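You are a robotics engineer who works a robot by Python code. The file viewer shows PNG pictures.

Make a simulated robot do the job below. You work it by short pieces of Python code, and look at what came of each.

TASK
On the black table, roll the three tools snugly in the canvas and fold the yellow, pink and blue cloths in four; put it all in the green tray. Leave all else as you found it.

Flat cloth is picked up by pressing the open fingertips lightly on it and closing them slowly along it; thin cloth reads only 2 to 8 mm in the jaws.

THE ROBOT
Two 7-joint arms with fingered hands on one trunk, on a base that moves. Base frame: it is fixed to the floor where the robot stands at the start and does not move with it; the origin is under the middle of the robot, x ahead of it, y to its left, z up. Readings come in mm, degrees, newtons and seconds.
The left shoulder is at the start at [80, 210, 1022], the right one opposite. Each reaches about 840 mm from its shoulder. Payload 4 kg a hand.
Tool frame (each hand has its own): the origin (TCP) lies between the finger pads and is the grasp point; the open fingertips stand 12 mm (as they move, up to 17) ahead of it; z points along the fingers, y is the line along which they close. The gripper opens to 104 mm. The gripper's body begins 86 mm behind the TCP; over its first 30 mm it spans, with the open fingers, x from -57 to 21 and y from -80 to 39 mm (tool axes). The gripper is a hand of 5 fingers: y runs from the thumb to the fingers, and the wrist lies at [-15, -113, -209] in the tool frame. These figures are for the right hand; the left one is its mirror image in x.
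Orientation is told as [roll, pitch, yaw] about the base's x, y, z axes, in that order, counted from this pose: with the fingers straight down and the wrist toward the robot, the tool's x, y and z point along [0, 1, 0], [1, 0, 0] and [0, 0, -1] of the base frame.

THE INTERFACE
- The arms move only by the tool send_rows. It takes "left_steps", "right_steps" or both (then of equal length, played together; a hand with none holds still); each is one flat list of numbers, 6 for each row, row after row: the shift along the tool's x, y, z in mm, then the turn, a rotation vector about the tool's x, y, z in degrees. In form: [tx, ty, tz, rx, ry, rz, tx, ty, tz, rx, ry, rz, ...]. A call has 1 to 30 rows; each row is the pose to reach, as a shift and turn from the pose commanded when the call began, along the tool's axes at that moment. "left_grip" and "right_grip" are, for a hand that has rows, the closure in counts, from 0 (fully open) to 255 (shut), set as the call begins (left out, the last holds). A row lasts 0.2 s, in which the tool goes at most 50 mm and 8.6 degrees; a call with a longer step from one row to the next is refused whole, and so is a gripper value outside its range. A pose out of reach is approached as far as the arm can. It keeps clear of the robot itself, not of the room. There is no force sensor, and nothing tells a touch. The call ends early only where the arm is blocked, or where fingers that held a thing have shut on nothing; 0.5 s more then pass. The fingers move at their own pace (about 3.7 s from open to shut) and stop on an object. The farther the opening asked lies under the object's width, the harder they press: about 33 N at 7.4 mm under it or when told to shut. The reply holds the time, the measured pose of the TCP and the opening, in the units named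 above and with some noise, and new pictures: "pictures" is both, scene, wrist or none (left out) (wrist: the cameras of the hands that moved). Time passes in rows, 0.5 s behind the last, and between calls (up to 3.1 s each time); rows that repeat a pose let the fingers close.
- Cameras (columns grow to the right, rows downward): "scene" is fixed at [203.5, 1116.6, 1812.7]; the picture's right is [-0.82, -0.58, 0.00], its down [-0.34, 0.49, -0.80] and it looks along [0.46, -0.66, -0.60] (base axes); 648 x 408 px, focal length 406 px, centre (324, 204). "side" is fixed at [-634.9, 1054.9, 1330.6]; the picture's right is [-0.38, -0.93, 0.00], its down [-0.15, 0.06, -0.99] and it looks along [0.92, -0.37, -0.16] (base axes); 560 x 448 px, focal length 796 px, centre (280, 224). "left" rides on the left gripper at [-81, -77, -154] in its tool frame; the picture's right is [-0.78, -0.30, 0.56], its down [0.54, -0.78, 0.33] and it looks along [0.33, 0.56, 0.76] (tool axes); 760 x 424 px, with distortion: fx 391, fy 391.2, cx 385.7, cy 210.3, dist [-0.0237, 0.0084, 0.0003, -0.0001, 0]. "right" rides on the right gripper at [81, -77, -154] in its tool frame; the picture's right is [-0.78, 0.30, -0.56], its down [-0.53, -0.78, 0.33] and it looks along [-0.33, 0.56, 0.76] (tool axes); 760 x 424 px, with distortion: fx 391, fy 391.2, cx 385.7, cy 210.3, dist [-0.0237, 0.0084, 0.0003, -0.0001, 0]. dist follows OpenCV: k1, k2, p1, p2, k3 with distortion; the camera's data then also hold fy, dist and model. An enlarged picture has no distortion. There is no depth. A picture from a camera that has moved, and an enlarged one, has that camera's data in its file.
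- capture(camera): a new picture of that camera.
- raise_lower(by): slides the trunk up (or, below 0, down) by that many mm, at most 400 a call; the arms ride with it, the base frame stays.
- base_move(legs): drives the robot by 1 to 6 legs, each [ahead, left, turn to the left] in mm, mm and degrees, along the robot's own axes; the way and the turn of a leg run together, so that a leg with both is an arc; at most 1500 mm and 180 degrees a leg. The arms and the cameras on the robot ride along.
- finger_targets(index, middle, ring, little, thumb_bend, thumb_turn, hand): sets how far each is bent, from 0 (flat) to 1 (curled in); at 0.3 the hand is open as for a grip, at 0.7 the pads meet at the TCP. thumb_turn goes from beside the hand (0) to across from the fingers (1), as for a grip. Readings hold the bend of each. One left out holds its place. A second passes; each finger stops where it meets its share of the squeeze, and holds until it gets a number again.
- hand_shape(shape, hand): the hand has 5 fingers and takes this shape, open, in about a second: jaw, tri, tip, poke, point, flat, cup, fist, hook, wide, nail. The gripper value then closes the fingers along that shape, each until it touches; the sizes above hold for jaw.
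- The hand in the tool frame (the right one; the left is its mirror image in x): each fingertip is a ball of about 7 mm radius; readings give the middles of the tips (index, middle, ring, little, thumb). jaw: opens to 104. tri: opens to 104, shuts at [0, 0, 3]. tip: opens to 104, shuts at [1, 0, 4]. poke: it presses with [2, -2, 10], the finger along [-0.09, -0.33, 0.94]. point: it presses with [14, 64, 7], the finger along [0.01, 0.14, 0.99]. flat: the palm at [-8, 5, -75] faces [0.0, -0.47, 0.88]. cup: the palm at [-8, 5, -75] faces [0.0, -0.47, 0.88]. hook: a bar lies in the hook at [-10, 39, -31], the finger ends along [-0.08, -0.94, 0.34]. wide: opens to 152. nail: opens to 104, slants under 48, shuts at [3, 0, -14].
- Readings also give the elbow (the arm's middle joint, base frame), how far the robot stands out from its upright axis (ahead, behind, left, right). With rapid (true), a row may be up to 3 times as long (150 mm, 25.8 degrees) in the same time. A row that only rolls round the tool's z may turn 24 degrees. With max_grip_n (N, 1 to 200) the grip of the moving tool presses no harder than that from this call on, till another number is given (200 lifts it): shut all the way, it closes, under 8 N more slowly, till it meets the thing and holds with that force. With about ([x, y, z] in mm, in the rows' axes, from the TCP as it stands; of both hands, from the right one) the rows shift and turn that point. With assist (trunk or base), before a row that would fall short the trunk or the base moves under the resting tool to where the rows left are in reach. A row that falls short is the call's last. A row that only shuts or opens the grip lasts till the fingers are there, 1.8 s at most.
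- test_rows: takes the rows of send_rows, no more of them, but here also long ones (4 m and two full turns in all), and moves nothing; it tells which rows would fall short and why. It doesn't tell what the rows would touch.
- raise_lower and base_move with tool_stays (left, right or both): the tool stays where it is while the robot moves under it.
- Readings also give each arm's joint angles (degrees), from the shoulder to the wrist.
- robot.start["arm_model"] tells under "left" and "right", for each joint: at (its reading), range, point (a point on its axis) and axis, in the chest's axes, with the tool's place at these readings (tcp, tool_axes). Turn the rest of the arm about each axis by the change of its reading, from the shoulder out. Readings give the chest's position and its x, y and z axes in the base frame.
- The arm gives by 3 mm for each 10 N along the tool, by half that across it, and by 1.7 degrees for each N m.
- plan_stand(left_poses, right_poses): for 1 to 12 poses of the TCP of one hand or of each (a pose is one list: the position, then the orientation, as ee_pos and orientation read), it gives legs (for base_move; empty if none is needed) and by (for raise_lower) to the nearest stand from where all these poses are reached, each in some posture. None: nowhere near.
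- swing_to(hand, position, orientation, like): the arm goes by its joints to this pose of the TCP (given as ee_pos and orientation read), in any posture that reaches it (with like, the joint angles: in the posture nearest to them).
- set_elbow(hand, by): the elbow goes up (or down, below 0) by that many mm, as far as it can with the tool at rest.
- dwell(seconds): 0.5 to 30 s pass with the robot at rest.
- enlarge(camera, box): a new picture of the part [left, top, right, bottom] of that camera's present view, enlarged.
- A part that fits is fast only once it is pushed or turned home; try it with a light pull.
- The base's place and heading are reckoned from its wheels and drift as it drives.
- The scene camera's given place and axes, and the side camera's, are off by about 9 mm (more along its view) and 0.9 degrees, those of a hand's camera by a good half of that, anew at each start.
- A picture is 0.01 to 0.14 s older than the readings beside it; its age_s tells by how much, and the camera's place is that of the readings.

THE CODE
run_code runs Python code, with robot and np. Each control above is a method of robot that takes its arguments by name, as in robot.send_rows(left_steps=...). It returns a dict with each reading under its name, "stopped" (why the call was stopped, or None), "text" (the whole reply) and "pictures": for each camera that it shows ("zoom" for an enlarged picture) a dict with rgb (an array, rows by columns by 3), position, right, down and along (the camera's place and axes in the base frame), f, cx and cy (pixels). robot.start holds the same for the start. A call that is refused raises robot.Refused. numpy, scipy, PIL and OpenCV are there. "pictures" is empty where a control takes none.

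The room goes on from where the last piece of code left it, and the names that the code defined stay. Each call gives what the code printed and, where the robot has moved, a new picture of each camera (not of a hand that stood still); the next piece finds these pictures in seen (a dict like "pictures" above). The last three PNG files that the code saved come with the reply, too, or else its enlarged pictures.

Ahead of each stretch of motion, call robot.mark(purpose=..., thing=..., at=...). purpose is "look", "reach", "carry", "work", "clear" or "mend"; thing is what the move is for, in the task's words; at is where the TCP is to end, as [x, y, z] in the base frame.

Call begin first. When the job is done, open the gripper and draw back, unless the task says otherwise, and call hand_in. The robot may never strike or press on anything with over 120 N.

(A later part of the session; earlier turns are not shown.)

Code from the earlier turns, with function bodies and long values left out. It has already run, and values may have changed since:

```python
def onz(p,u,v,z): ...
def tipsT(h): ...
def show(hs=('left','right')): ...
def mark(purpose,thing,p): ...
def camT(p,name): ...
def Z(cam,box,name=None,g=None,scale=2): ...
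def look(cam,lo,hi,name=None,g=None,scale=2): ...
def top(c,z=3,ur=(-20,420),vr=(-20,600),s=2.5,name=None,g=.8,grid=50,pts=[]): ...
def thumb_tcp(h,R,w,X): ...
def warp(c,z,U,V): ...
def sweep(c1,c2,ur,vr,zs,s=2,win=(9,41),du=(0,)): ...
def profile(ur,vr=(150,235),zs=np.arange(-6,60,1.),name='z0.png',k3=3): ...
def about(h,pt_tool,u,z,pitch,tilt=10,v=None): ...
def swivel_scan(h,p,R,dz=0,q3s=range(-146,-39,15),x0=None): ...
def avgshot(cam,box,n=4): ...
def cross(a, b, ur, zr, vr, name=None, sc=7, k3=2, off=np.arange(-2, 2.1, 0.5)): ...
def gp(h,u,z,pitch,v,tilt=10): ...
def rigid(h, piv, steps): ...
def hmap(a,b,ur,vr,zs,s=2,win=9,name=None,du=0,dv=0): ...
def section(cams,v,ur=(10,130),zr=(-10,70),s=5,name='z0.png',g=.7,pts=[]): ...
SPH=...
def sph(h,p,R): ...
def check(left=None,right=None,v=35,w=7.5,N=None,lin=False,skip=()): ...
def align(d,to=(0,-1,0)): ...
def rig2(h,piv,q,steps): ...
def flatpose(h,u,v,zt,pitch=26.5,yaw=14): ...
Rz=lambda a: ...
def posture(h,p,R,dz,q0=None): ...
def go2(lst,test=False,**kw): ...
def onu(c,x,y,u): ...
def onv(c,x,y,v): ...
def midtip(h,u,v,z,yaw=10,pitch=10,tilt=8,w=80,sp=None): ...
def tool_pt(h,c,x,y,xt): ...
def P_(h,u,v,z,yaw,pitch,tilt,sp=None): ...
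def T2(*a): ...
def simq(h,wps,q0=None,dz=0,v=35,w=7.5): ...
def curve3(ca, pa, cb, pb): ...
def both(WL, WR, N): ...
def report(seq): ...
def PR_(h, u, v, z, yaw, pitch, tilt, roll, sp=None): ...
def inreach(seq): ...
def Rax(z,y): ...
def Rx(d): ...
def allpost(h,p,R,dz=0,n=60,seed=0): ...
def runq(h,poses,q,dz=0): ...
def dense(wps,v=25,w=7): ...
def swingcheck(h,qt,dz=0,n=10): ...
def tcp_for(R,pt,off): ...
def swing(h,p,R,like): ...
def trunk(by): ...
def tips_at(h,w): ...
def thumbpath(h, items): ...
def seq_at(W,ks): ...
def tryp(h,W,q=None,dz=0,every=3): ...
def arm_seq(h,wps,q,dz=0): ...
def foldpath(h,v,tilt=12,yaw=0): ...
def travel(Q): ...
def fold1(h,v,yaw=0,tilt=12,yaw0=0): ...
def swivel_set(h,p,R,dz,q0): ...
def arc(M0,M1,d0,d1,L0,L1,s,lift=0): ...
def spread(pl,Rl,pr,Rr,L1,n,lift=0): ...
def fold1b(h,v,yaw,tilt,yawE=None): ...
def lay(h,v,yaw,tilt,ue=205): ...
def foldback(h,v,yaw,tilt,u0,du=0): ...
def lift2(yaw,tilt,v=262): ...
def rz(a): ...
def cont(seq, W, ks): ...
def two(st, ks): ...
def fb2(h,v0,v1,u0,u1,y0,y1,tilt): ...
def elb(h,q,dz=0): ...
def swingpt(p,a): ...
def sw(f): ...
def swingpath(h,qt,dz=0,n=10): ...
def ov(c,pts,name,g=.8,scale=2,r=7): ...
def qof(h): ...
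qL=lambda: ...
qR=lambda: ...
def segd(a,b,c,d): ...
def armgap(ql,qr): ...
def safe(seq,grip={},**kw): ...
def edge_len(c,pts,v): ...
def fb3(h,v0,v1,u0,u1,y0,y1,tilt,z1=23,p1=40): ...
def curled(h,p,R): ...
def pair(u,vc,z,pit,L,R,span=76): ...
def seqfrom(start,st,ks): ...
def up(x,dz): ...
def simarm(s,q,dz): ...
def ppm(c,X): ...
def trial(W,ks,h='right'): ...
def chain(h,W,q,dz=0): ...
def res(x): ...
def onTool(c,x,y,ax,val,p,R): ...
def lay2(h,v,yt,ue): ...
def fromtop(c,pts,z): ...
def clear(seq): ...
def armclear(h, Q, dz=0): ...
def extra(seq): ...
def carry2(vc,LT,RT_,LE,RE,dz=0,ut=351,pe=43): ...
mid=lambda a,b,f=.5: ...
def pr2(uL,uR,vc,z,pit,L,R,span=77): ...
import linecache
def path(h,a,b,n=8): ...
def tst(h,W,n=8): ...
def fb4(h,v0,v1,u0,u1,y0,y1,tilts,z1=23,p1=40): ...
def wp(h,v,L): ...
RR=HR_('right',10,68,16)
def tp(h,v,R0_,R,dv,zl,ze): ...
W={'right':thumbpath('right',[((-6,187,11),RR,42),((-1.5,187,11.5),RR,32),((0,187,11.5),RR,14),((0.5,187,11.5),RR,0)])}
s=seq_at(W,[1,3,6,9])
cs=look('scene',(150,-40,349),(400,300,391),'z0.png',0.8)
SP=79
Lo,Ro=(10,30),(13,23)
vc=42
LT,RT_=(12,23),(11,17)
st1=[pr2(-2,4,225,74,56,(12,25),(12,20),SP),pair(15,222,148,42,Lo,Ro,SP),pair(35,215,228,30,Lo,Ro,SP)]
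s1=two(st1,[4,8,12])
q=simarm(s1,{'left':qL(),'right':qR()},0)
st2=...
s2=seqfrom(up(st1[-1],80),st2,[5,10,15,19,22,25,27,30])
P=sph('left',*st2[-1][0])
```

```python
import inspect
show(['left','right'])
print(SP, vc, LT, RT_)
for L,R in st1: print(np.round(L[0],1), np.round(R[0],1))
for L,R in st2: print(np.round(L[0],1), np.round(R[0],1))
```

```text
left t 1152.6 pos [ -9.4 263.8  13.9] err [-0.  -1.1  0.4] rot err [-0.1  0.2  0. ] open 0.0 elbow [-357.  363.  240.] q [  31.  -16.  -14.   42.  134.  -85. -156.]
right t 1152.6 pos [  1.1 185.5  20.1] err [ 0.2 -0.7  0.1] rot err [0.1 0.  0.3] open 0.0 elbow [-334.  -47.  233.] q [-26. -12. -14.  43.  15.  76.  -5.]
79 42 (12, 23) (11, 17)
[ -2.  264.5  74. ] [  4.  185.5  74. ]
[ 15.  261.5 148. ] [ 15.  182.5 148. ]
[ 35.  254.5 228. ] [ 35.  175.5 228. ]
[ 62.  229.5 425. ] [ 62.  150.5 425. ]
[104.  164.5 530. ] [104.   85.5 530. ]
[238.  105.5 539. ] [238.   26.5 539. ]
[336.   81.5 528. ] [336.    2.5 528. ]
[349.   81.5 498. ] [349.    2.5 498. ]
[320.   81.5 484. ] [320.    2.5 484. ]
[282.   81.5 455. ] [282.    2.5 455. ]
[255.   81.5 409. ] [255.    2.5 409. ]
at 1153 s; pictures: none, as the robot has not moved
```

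```python
def mk2(vc,zf,pf,LT=(12,23),RT_=(11,17),uf=255):
    return [pair(62,190,425,29,LT,RT_,SP),pair(104,125,530,29,LT,RT_,SP),pair(238,66,539,29,LT,RT_,SP),pair(336,vc,528,30,LT,RT_,SP),pair(347,vc,498,30,LT,RT_,SP),pair(320,vc,484,35,LT,RT_,SP),pair(283,vc,456,40,LT,RT_,SP),pair(uf,vc,zf,pf,LT,RT_,SP)]
for a in [(42,409,46),(46,412,44),(48,413,43),(46,412,44,(12,23),(11,13)),(45,412,44,(12,20),(11,12)),(45,413,42,(12,20),(11,12))]:
    print(a)
    st=mk2(*a)
    s={'left':[x[0] for x in st],'right':[x[1] for x in st]}
    report(s);extra(s)
```

```text
(42, 409, 46)
rows 8 span 79 79 {'hands': (45, 0, (0, 0)), 'lwall': (21, 4, 8), 'rwall': (24, 4, 9), 'lshelf': (40, 7, 11), 'ltray': (1, 7, 11), 'rshelf': (41, 7, 11), 'rtray': (2, 7, 11)}
{'lrim': (13, 7, 10), 'lroll': (5, 7, 11), 'rrim': (13, 7, 10), 'rroll': (11, 7, 11), 'rrimR': (2, 7, 11)}
(46, 412, 44)
rows 8 span 79 79 {'hands': (45, 0, (0, 0)), 'lwall': (21, 4, 8), 'rwall': (24, 4, 9), 'lshelf': (45, 7, 11), 'ltray': (6, 7, 11), 'rtray': (6, 7, 11)}
{'lrim': (19, 7, 10), 'lroll': (10, 7, 11), 'rrim': (19, 7, 10), 'rroll': (13, 7, 11), 'rrimR': (8, 7, 11)}
(48, 413, 43)
rows 8 span 79 79 {'hands': (45, 0, (0, 0)), 'lwall': (21, 4, 8), 'rwall': (24, 4, 9), 'ltray': (7, 7, 11), 'rtray': (8, 7, 11)}
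{'lrim': (21, 7, 10), 'lroll': (11, 7, 11), 'rrim': (21, 7, 10), 'rroll': (14, 7, 11), 'rrimR': (10, 7, 11)}
(46, 412, 44, (12, 23), (11, 13))
rows 8 span 79 79 {'hands': (34, 2, (0, 0)), 'lwall': (21, 4, 8), 'rwall': (25, 4, 9), 'lshelf': (45, 7, 11), 'ltray': (6, 7, 11), 'rtray': (7, 7, 11)}
{'lrim': (19, 7, 10), 'lroll': (10, 7, 11), 'rrim': (19, 7, 10), 'rroll': (12, 7, 11), 'rrimR': (9, 7, 11)}
(45, 412, 44, (12, 20), (11, 12))
rows 8 span 79 79 {'hands': (22, 2, (0, 0)), 'lwall': (23, 4, 9), 'rwall': (26, 4, 9), 'lshelf': (45, 7, 11), 'ltray': (6, 7, 11), 'rtray': (7, 7, 11)}
{'lrim': (19, 7, 10), 'lroll': (10, 7, 11), 'rrim': (19, 7, 10), 'rroll': (12, 7, 11), 'rrimR': (9, 7, 11)}
(45, 413, 42, (12, 20), (11, 12))
rows 8 span 79 79 {'hands': (22, 2, (0, 0)), 'lwall': (23, 4, 9), 'rwall': (26, 4, 9), 'ltray': (9, 7, 11), 'rtray': (9, 7, 11)}
{'lrim': (22, 7, 10), 'lroll': (13, 7, 11), 'rrim': (23, 7, 10), 'rroll': (15, 7, 11), 'rrimR': (11, 7, 11)}
at 1153 s; pictures: none, as the robot has not moved
```

```python
cs=look('scene',(150,-40,349),(400,300,391),'z0.png',0.8); top(cs,368,(140,410),(-60,320),3,'z2.png',grid=20)
c1=look('side',(-60,120,-40),(140,330,80),'z1.png',0.8)
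```

```text
at 1153 s; pictures: z0.png, z2.png, z1.png
```

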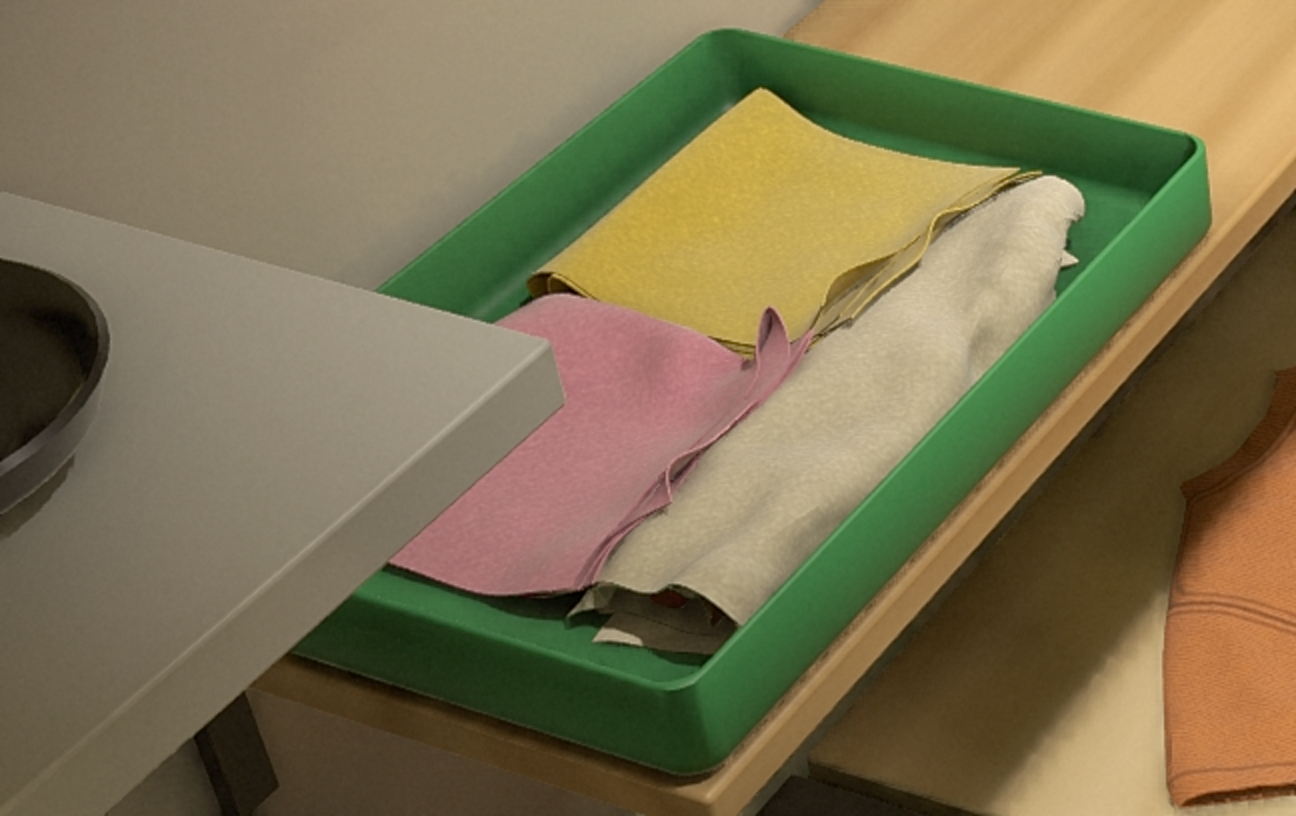

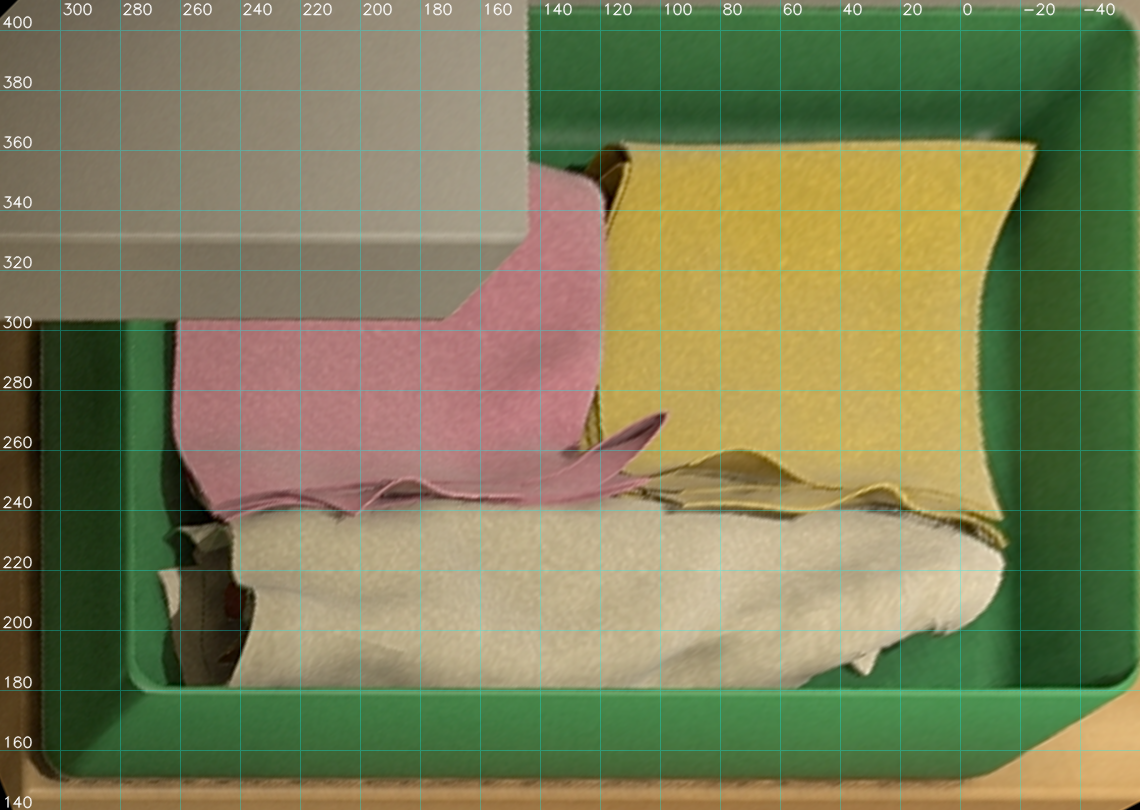

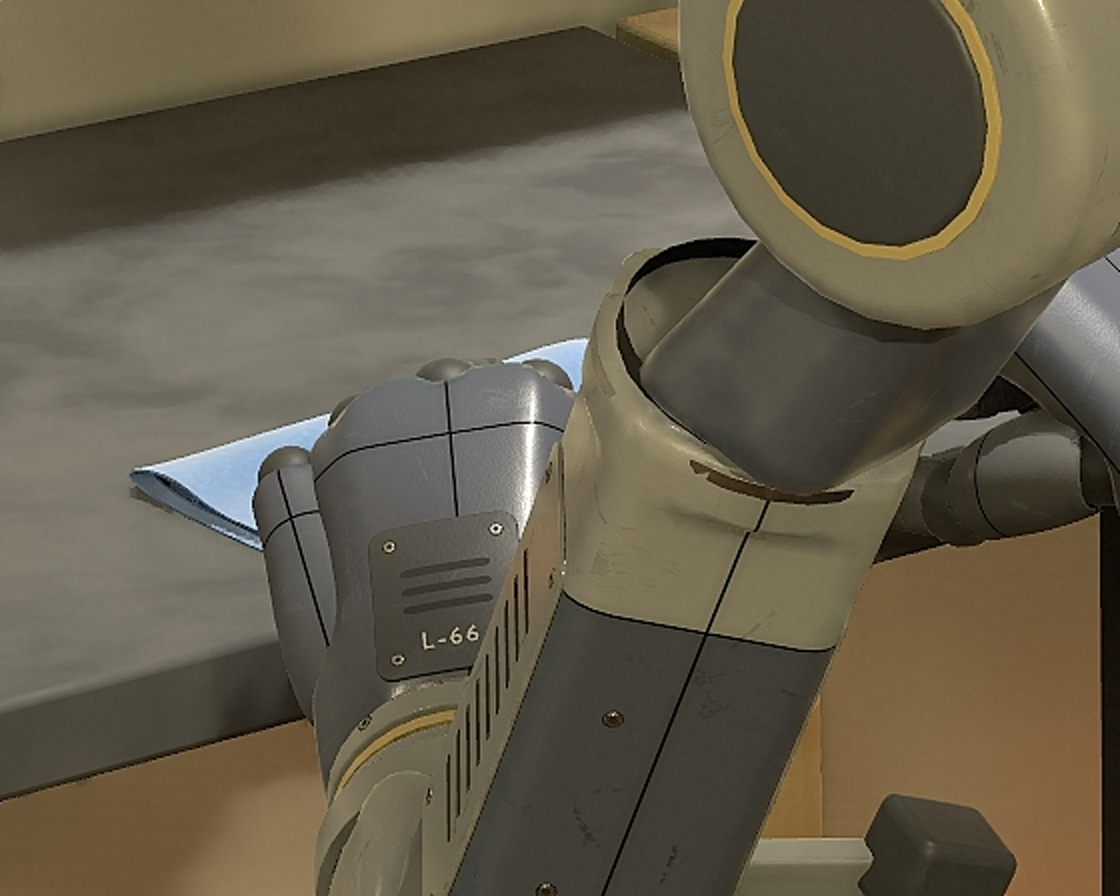

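```python
vc=45
st2=mk2(vc,412,44)
s1=two(st1,[4,8,12]); report(s1)
mark('carry','blue cloth to the green tray',(255,vc,412))
safe(s1)
trunk(80)
s=two(st2,[5,10,15,19,22,25,27,30]); report(s); extra(s)
sA={h:s[h][:19] for h in s}; sB={h:s[h][19:] for h in s}
safe(sA)
show(['left','right'])
cs=look('scene',(150,-60,349),(400,300,560),'z0.png',0.8)
c1=look('side',(150,-60,349),(400,300,560),'z1.png',0.8)
```

```text
rows 12 span 79 79 {'hands': (53, 0, (0, 0)), 'ltable': (36, 0, 8), 'rtable': (41, 0, 8)}
rows 30 span 79 79 {'hands': (45, 4, (0, 0)), 'lwall': (21, 21, 8), 'rwall': (24, 21, 9), 'ltray': (6, 29, 11), 'rtray': (6, 29, 11), 'lshelf': (45, 29, 11)}
{'lroll': (10, 29, 11), 'lrim': (19, 29, 10), 'rroll': (13, 29, 11), 'rrimR': (7, 29, 11), 'rrim': (19, 29, 10)}
left t 1162.3 pos [337.9  84.2 527.3] err [ 1.9 -0.3 -0.7] rot err [-0.2  0.3 -0.1] open 0.0 elbow [-16. 362. 443.] q [-14.  62. -20.  68.  16. -56.  26.]
right t 1162.3 pos [336.8   5.  527.1] err [ 0.8 -0.5 -0.9] rot err [-0.   0.2 -0. ] open 0.0 elbow [-20.  11. 426.] q [ -2.  58.  24.  81.  24. -82. -23.]
at 1163 s; pictures: scene, right, left, side, z0.png, z1.png
```

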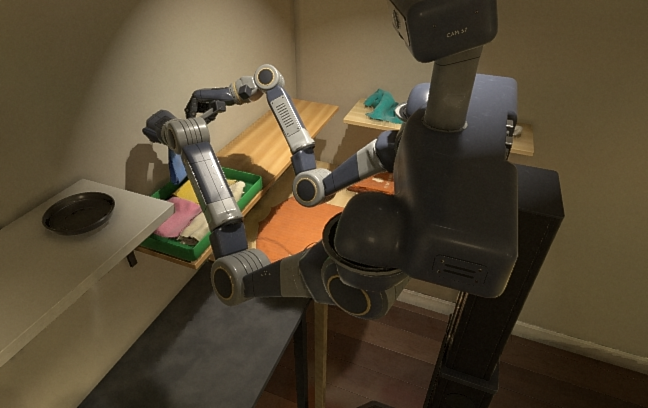

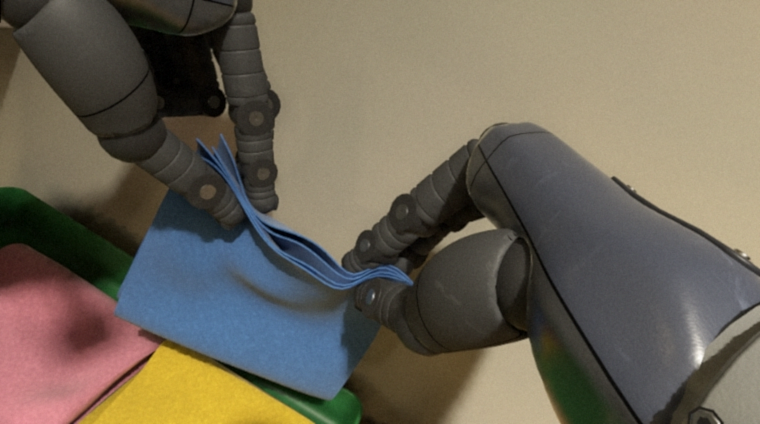

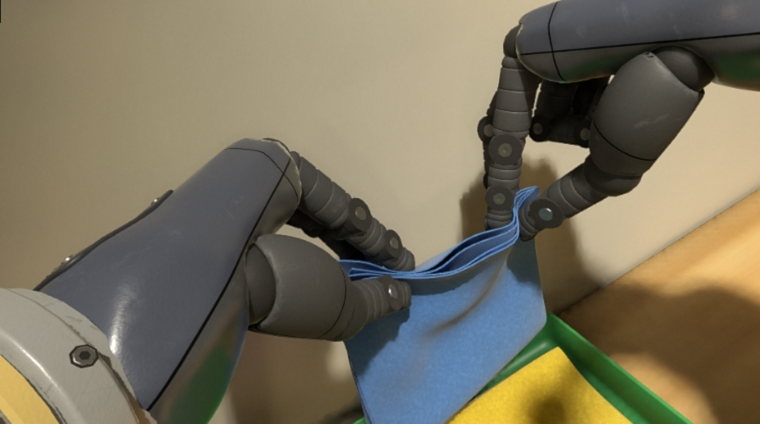

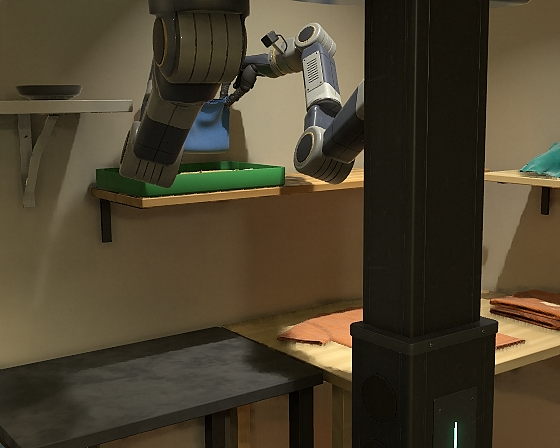

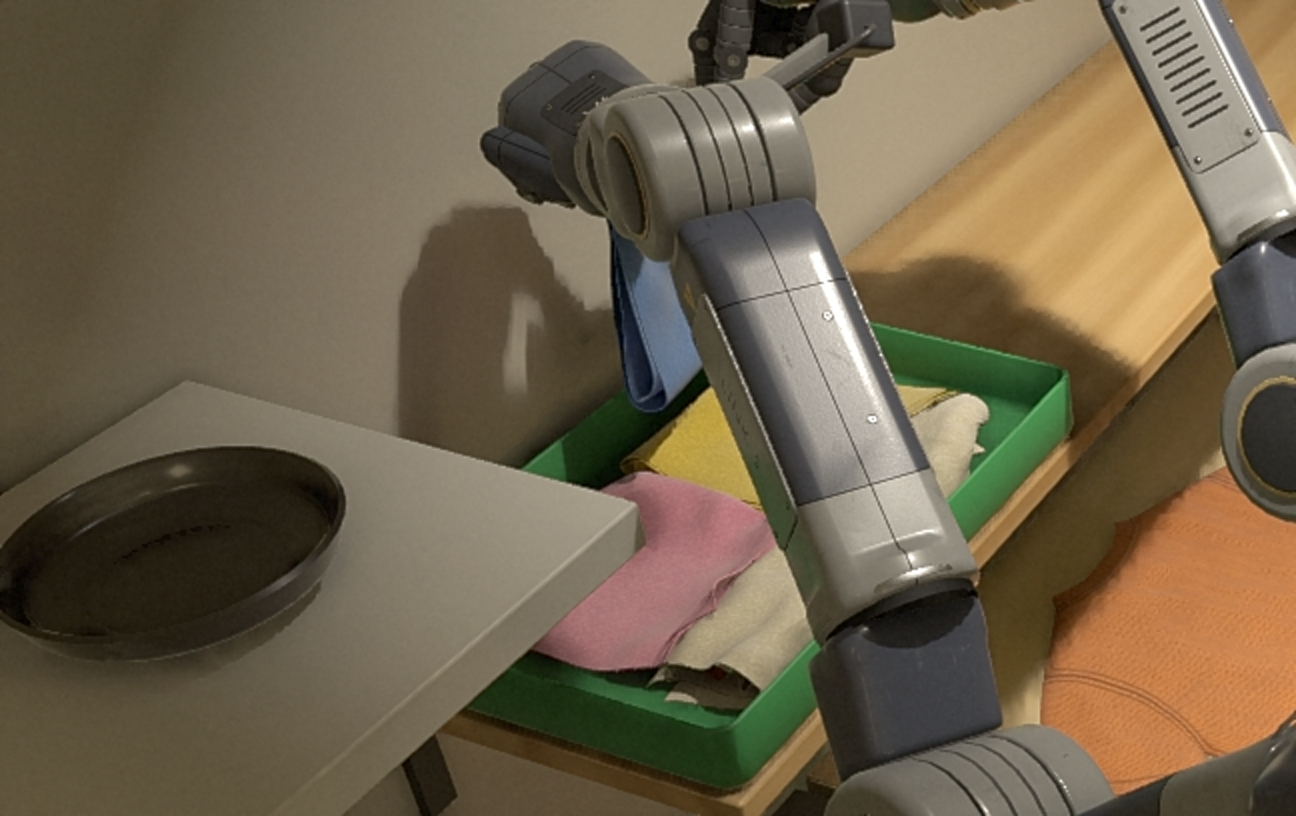

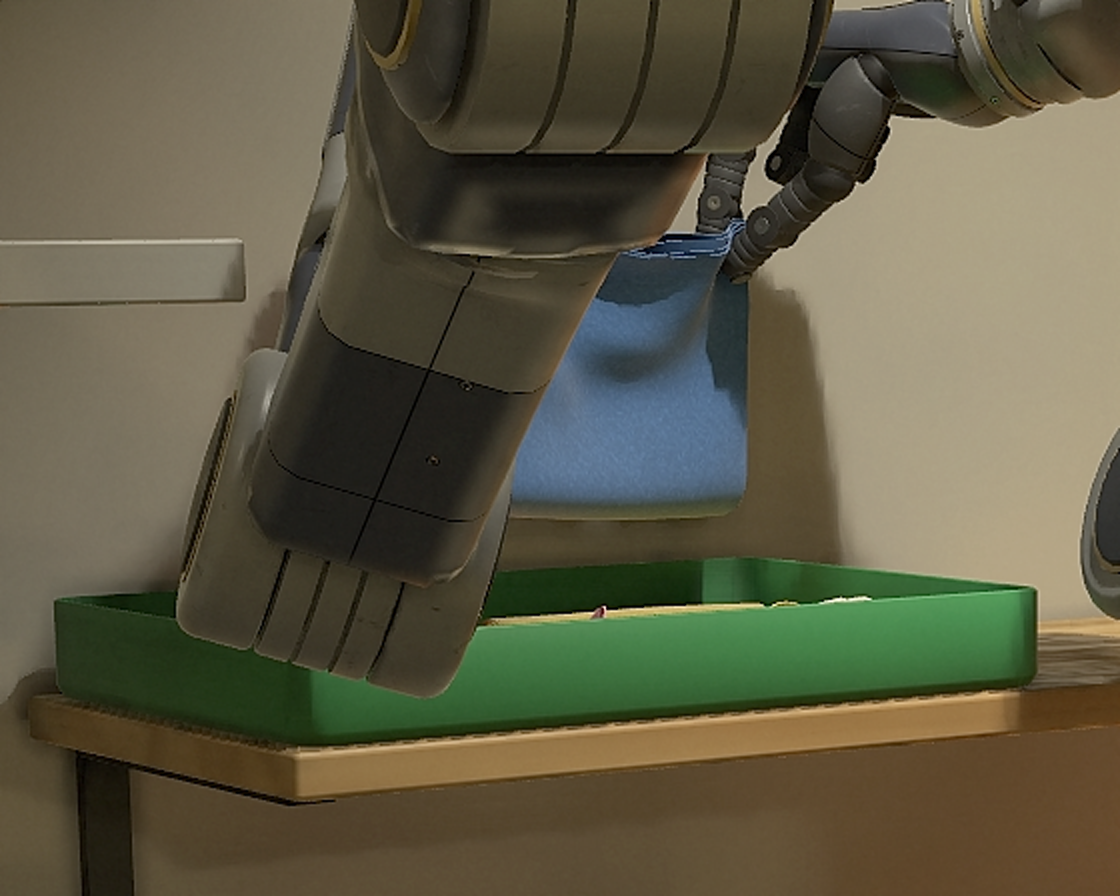

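```python
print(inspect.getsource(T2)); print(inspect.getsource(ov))
print(T2(seen['right'],(117,315),cs,(640,408)))
print(T2(seen['right'],(333,399),c1,(741,508)))
print(T2(seen['left'],(545,326),c1,(741,508)))
print(T2(seen['left'],(545,326),seen['right'],(333,399)))
```

```text
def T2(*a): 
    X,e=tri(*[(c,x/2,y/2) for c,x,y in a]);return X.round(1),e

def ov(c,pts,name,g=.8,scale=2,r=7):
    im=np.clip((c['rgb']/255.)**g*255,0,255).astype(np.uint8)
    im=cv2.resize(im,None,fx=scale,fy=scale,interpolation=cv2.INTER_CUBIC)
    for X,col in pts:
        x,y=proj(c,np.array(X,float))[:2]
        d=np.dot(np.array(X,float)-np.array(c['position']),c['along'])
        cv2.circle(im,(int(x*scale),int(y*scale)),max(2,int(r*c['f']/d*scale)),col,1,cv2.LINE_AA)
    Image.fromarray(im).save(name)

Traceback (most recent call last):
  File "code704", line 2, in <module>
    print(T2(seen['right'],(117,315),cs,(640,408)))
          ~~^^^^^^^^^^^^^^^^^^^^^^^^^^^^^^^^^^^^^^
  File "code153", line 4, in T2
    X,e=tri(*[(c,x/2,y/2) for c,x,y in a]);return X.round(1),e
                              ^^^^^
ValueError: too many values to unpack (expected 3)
at 1163 s; pictures: none, as the robot has not moved
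```

```python
cR=camT(seen['right'],'right'); cL=camT(seen['left'],'left')
print(T2((cR,2*117,2*315),(cs,640,408)))
print(T2((cR,2*333,2*399),(c1,741,508)))
print(T2((cL,2*545,2*326),(c1,741,508)))
print(T2((cL,2*545,2*326),(cR,2*333,2*399)))
print('bottom line on u=335..', [np.round(onu(c1,x/2,y/2,u),1) for u in (335,345) for x,y in ((520,518),(640,519),(738,512))])
```

```text
(array([324.8, 129.5, 419.4]), [2.6, 2.6])
(array([355.1,  -8.9, 412.1]), [1.1, 1.1])
(array([355.2,  -9.9, 411.7]), [0.3, 0.3])
(array([352.9,  -7.8, 415.5]), [0.3, 0.3])
bottom line on u=335.. [array([335. , 109. , 413.6]), array([335. ,  52.1, 410.7]), array([335. ,   3.9, 411.6]), array([345. , 103.5, 412.8]), array([345. ,  46.2, 409.9]), array([345. ,  -2.3, 410.8])]
at 1163 s; pictures: none, as the robot has not moved
```

```python
safe(sB)
show(['left','right'])
cs=look('scene',(150,-60,349),(400,300,450),'z0.png',0.8)
c1=look('side',(150,-60,349),(400,300,450),'z1.png',0.8)
```

```text
left t 1165.8 pos [255.6  84.1 411.2] err [ 0.6 -0.4 -0.8] rot err [-0.2  0.2  0.2] open 0.0 elbow [-143.  388.  330.] q [-15.  28. -21.  87.  -4. -31.  30.]
right t 1165.8 pos [254.5   4.4 412.5] err [-0.5 -1.1  0.5] rot err [0.1 0.1 0.1] open 0.0 elbow [-167.   21.  319.] q [ -9.  22.  35. 100.  50. -63. -41.]
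at 1166 s; pictures: scene, right, left, side, z0.png, z1.png
```

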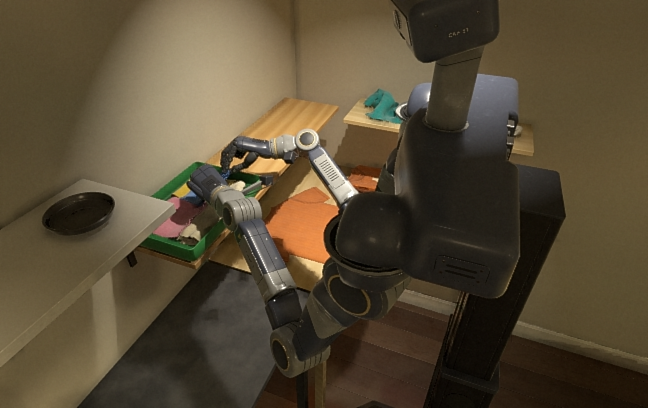

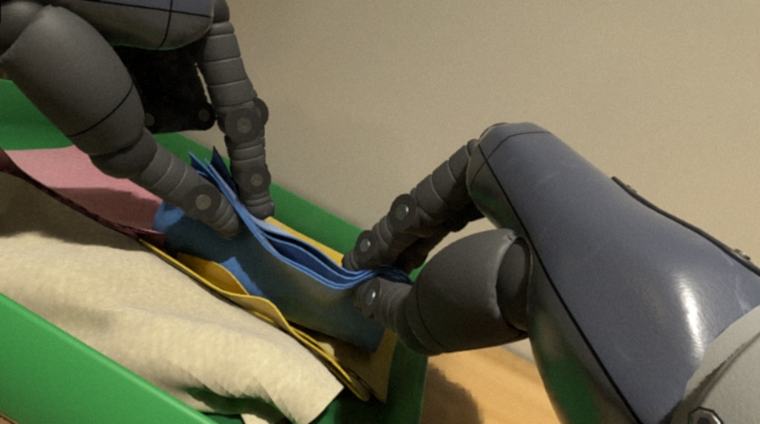

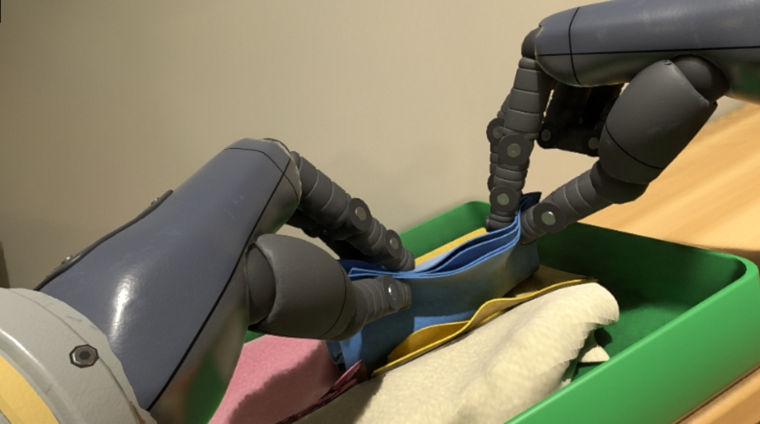

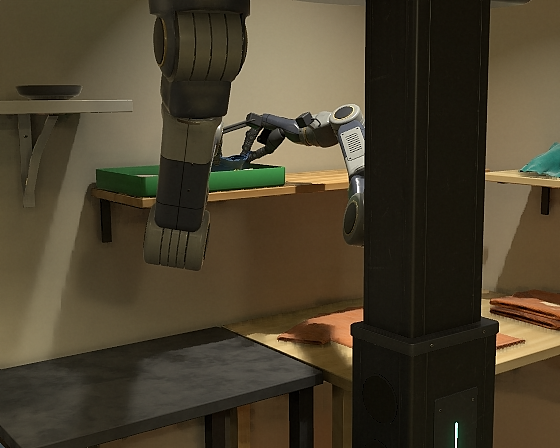

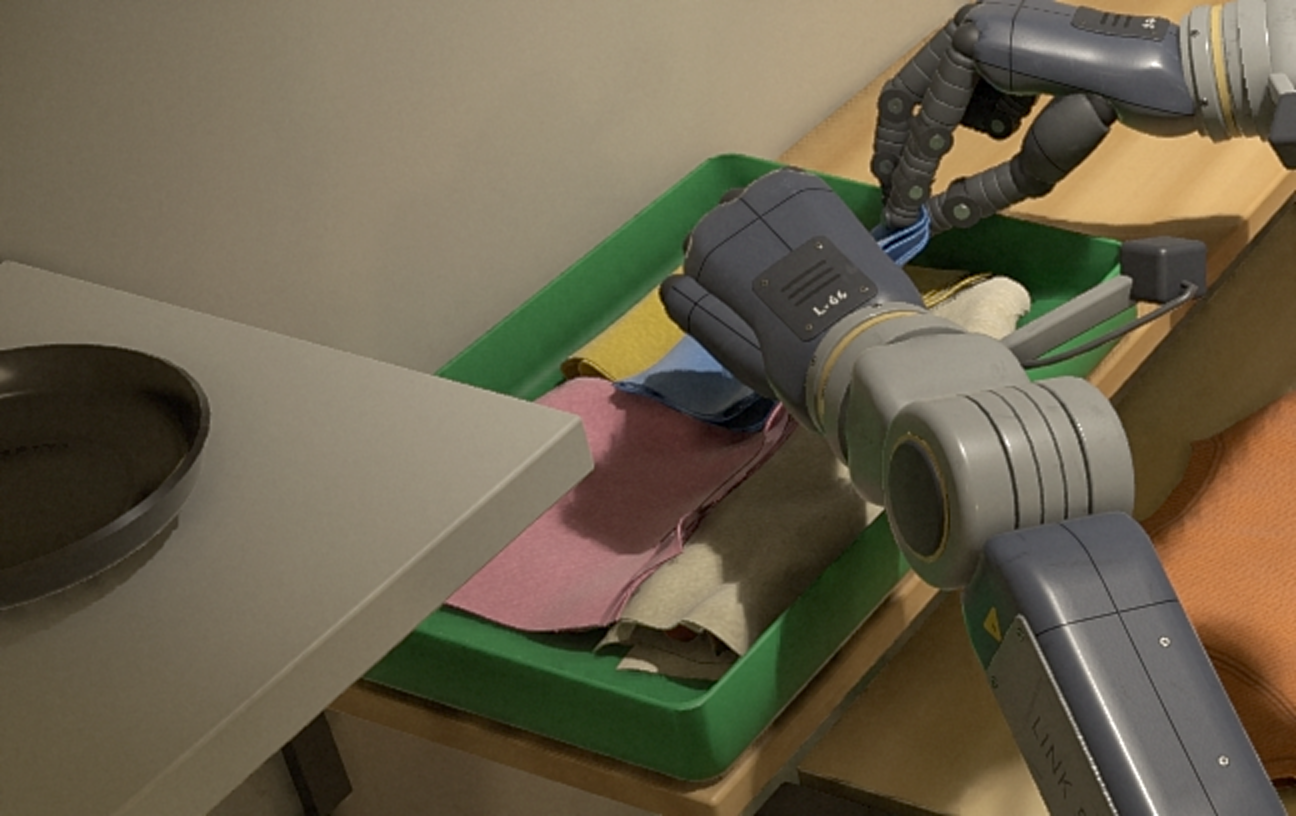

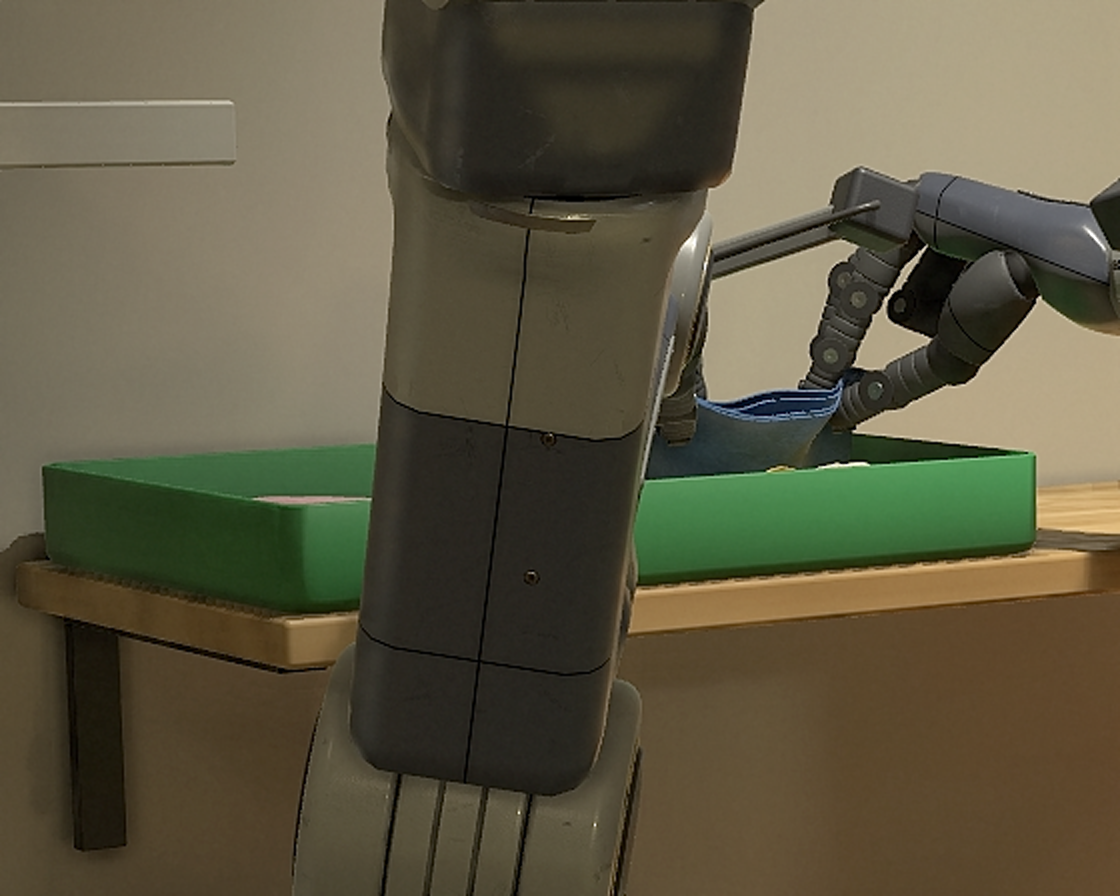

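```python
cR=camT(seen['right'],'right'); cL=camT(seen['left'],'left')
for z in (365,370,375): print(z,'blue far-left corner',np.round(onz(cs,615/2,386/2,z),1),'bend',np.round(onz(cs,745/2,430/2,z),1))
print('left bend',T2((cR,2*153,2*222),(cs,750,428)))
print('right bend',T2((cR,2*377,2*350),(cL,2*537,2*268)))
top(cs,370,(140,410),(-60,320),3,'z2.png',grid=20)
zr=Z('right',(100,120,460,420),'z0.png',0.7)
zl=Z('left',(290,160,650,424),'z1.png',0.7)
for a in [(235,410,44),(232,410,42),(230,408,40),(228,408,36),(225,410,38)]:
    st=[pair(a[0],vc,a[1],a[2],LT,RT_,SP)]
    s={'left':[x[0] for x in st],'right':[x[1] for x in st]}
    print(a);report(s);extra(s)
print(SPH)
```

```text
365 blue far-left corner [334.7 118.  365. ] bend [265.4 123.1 365. ]
370 blue far-left corner [329.5 123.3 370. ] bend [260.8 128.4 370. ]
375 blue far-left corner [324.3 128.6 375. ] bend [256.1 133.6 375. ]
left bend (array([259.8, 127.7, 374.2]), [3.1, 3.1])
right bend (array([282.3, -12.6, 362. ]), [0.2, 0.2])
(235, 410, 44)
rows 1 span 79 79 {'hands': (54, 0, (12, 12)), 'lshelf': (43, 0, 11), 'ltray': (4, 0, 11), 'rshelf': (43, 0, 11), 'rtray': (4, 0, 11)}
{'lrim': (13, 0, 10), 'lroll': (8, 0, 11), 'rrim': (15, 0, 10), 'rroll': (11, 0, 11), 'rrimR': (6, 0, 11)}
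(232, 410, 42)
rows 1 span 79 79 {'hands': (54, 0, (12, 12)), 'lshelf': (44, 0, 11), 'ltray': (5, 0, 11), 'rshelf': (45, 0, 11), 'rtray': (6, 0, 11)}
{'lrim': (15, 0, 11), 'lroll': (9, 0, 11), 'rrim': (14, 0, 11), 'rroll': (13, 0, 11), 'rrimR': (7, 0, 11)}
(230, 408, 40)
rows 1 span 79 79 {'hands': (53, 0, (0, 0)), 'lshelf': (44, 0, 11), 'ltray': (5, 0, 11), 'rshelf': (44, 0, 11), 'rtray': (5, 0, 11)}
{'lrim': (13, 0, 11), 'lroll': (9, 0, 11), 'rrim': (12, 0, 11), 'rroll': (12, 0, 11), 'rrimR': (7, 0, 11)}
(228, 408, 36)
rows 1 span 79 79 {'hands': (50, 0, (0, 0)), 'ltray': (8, 0, 11), 'rtray': (9, 0, 11)}
{'lrim': (13, 0, 11), 'lroll': (12, 0, 11), 'rrim': (13, 0, 11), 'rroll': (15, 0, 11), 'rrimR': (9, 0, 11)}
(225, 410, 38)
rows 1 span 79 79 {'hands': (52, 0, (0, 0)), 'ltray': (8, 0, 11), 'rtray': (9, 0, 11)}
{'lrim': (12, 0, 11), 'lroll': (12, 0, 11), 'rrim': (11, 0, 11), 'rroll': (16, 0, 11), 'rrimR': (10, 0, 11)}
[[  81.  -77. -154.   24.]
 [  85.  -90. -180.   16.]
 [  45.  -80. -155.   12.]
 [ -15. -113. -209.   48.]
 [ -15.  -80. -148.   42.]
 [ -15.  -45. -115.   38.]
 [ -15.   -5. -100.   36.]
 [ -17.   15.  -70.   34.]
 [ -35.   15.  -50.   24.]
 [  -5.   28.  -45.   22.]
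 [   3.  -45.  -70.   22.]
 [   0.  -35.  -30.   14.]
 [   0.   15.  -12.   16.]]
at 1166 s; pictures: z2.png, z0.png, z1.png
```

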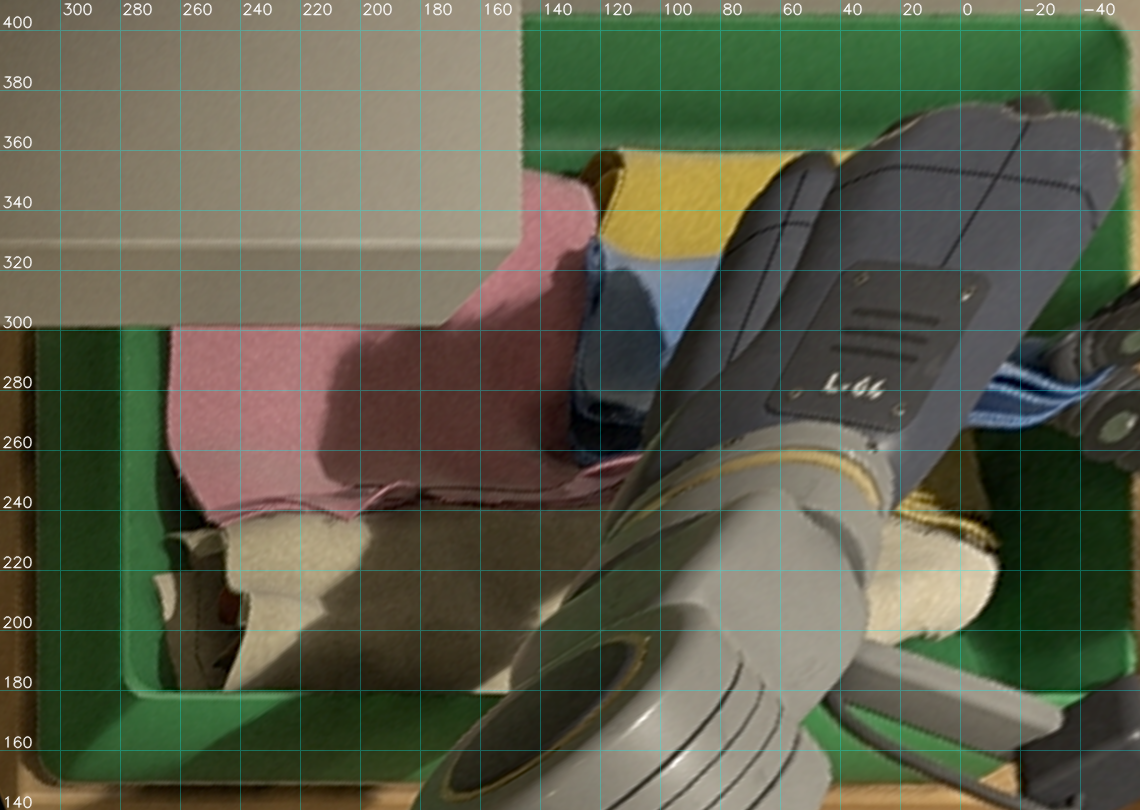

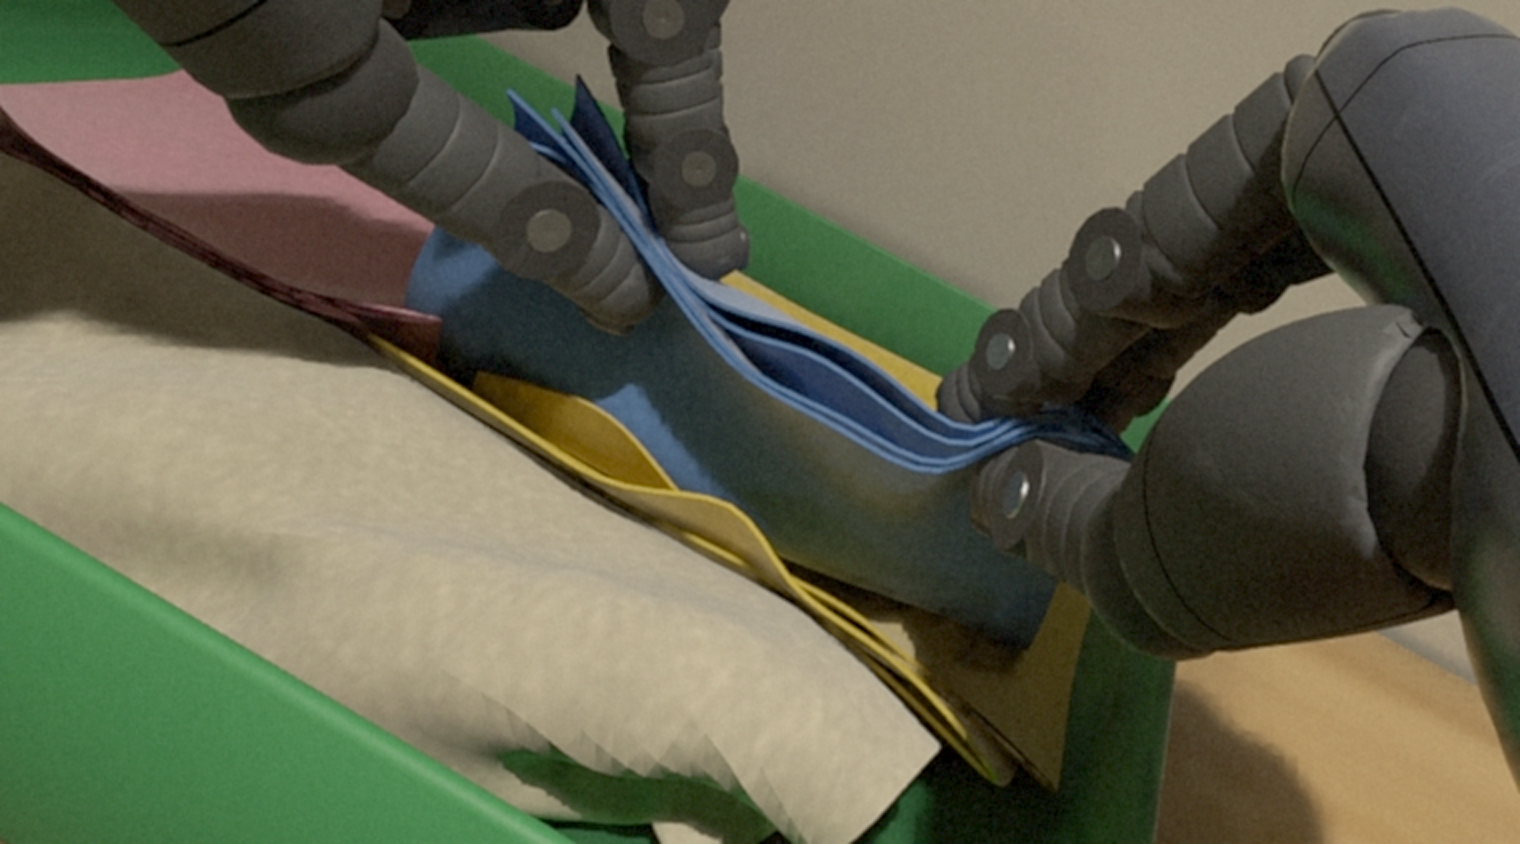

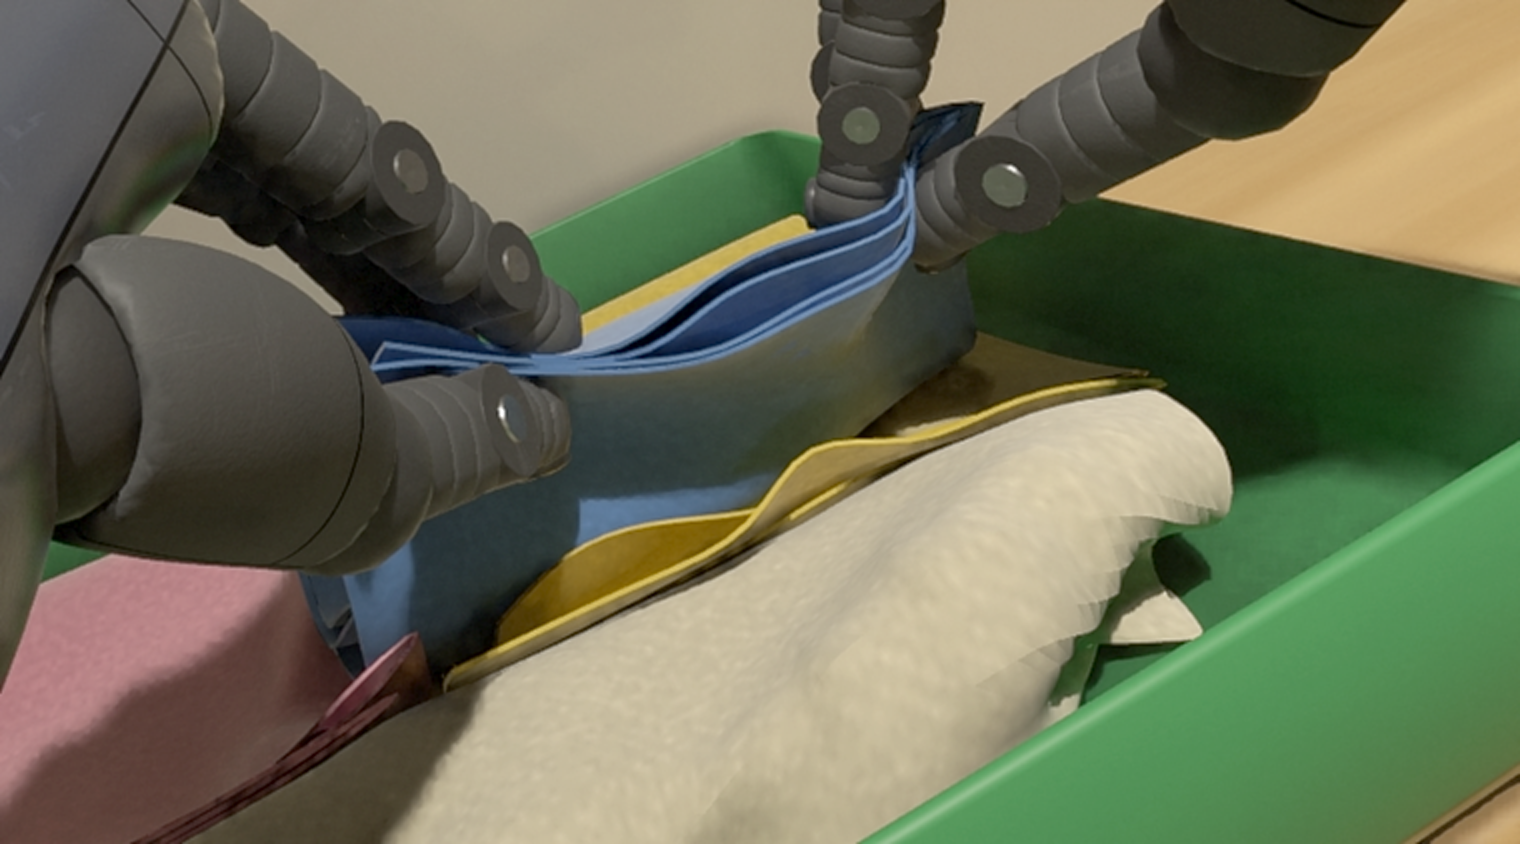

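```python
st3=[pair(242,vc,411,41,LT,RT_,SP),pair(229,vc,405,37,LT,RT_,SP)]
s=two(st3,[3,6]); report(s); extra(s)
mark('carry','blue cloth to the green tray',(229,vc,405))
safe(s)
show(['left','right'])
cs=look('scene',(150,-60,349),(400,300,450),None,0.8)
top(cs,370,(140,410),(-60,320),3,'z2.png',grid=20)
zr=Z('right',(100,120,460,420),'z0.png',0.7)
zl=Z('left',(290,160,650,424),'z1.png',0.7)
```

```text
rows 6 span 79 79 {'hands': (51, 5, (0, 0)), 'ltray': (4, 5, 11), 'rtray': (5, 5, 11), 'lshelf': (43, 5, 11), 'rshelf': (44, 5, 11)}
{'lrim': (12, 5, 11), 'lroll': (8, 5, 11), 'rrim': (11, 5, 11), 'rroll': (12, 5, 11), 'rrimR': (6, 5, 11)}
left t 1167.6 pos [230.2  84.2 404.7] err [ 1.2 -0.3 -0.3] rot err [-0.   0.2 -0.2] open 0.0 elbow [-145.  388.  329.] q [-16.  28. -22.  92.  -2. -42.  31.]
right t 1167.6 pos [229.1   5.1 405.3] err [ 0.1 -0.4  0.3] rot err [0.1 0.1 0.2] open 0.0 elbow [-170.   19.  318.] q [ -8.  22.  34. 105.  44. -71. -34.]
at 1168 s; pictures: scene, right, left, side, z2.png, z0.png, z1.png
```

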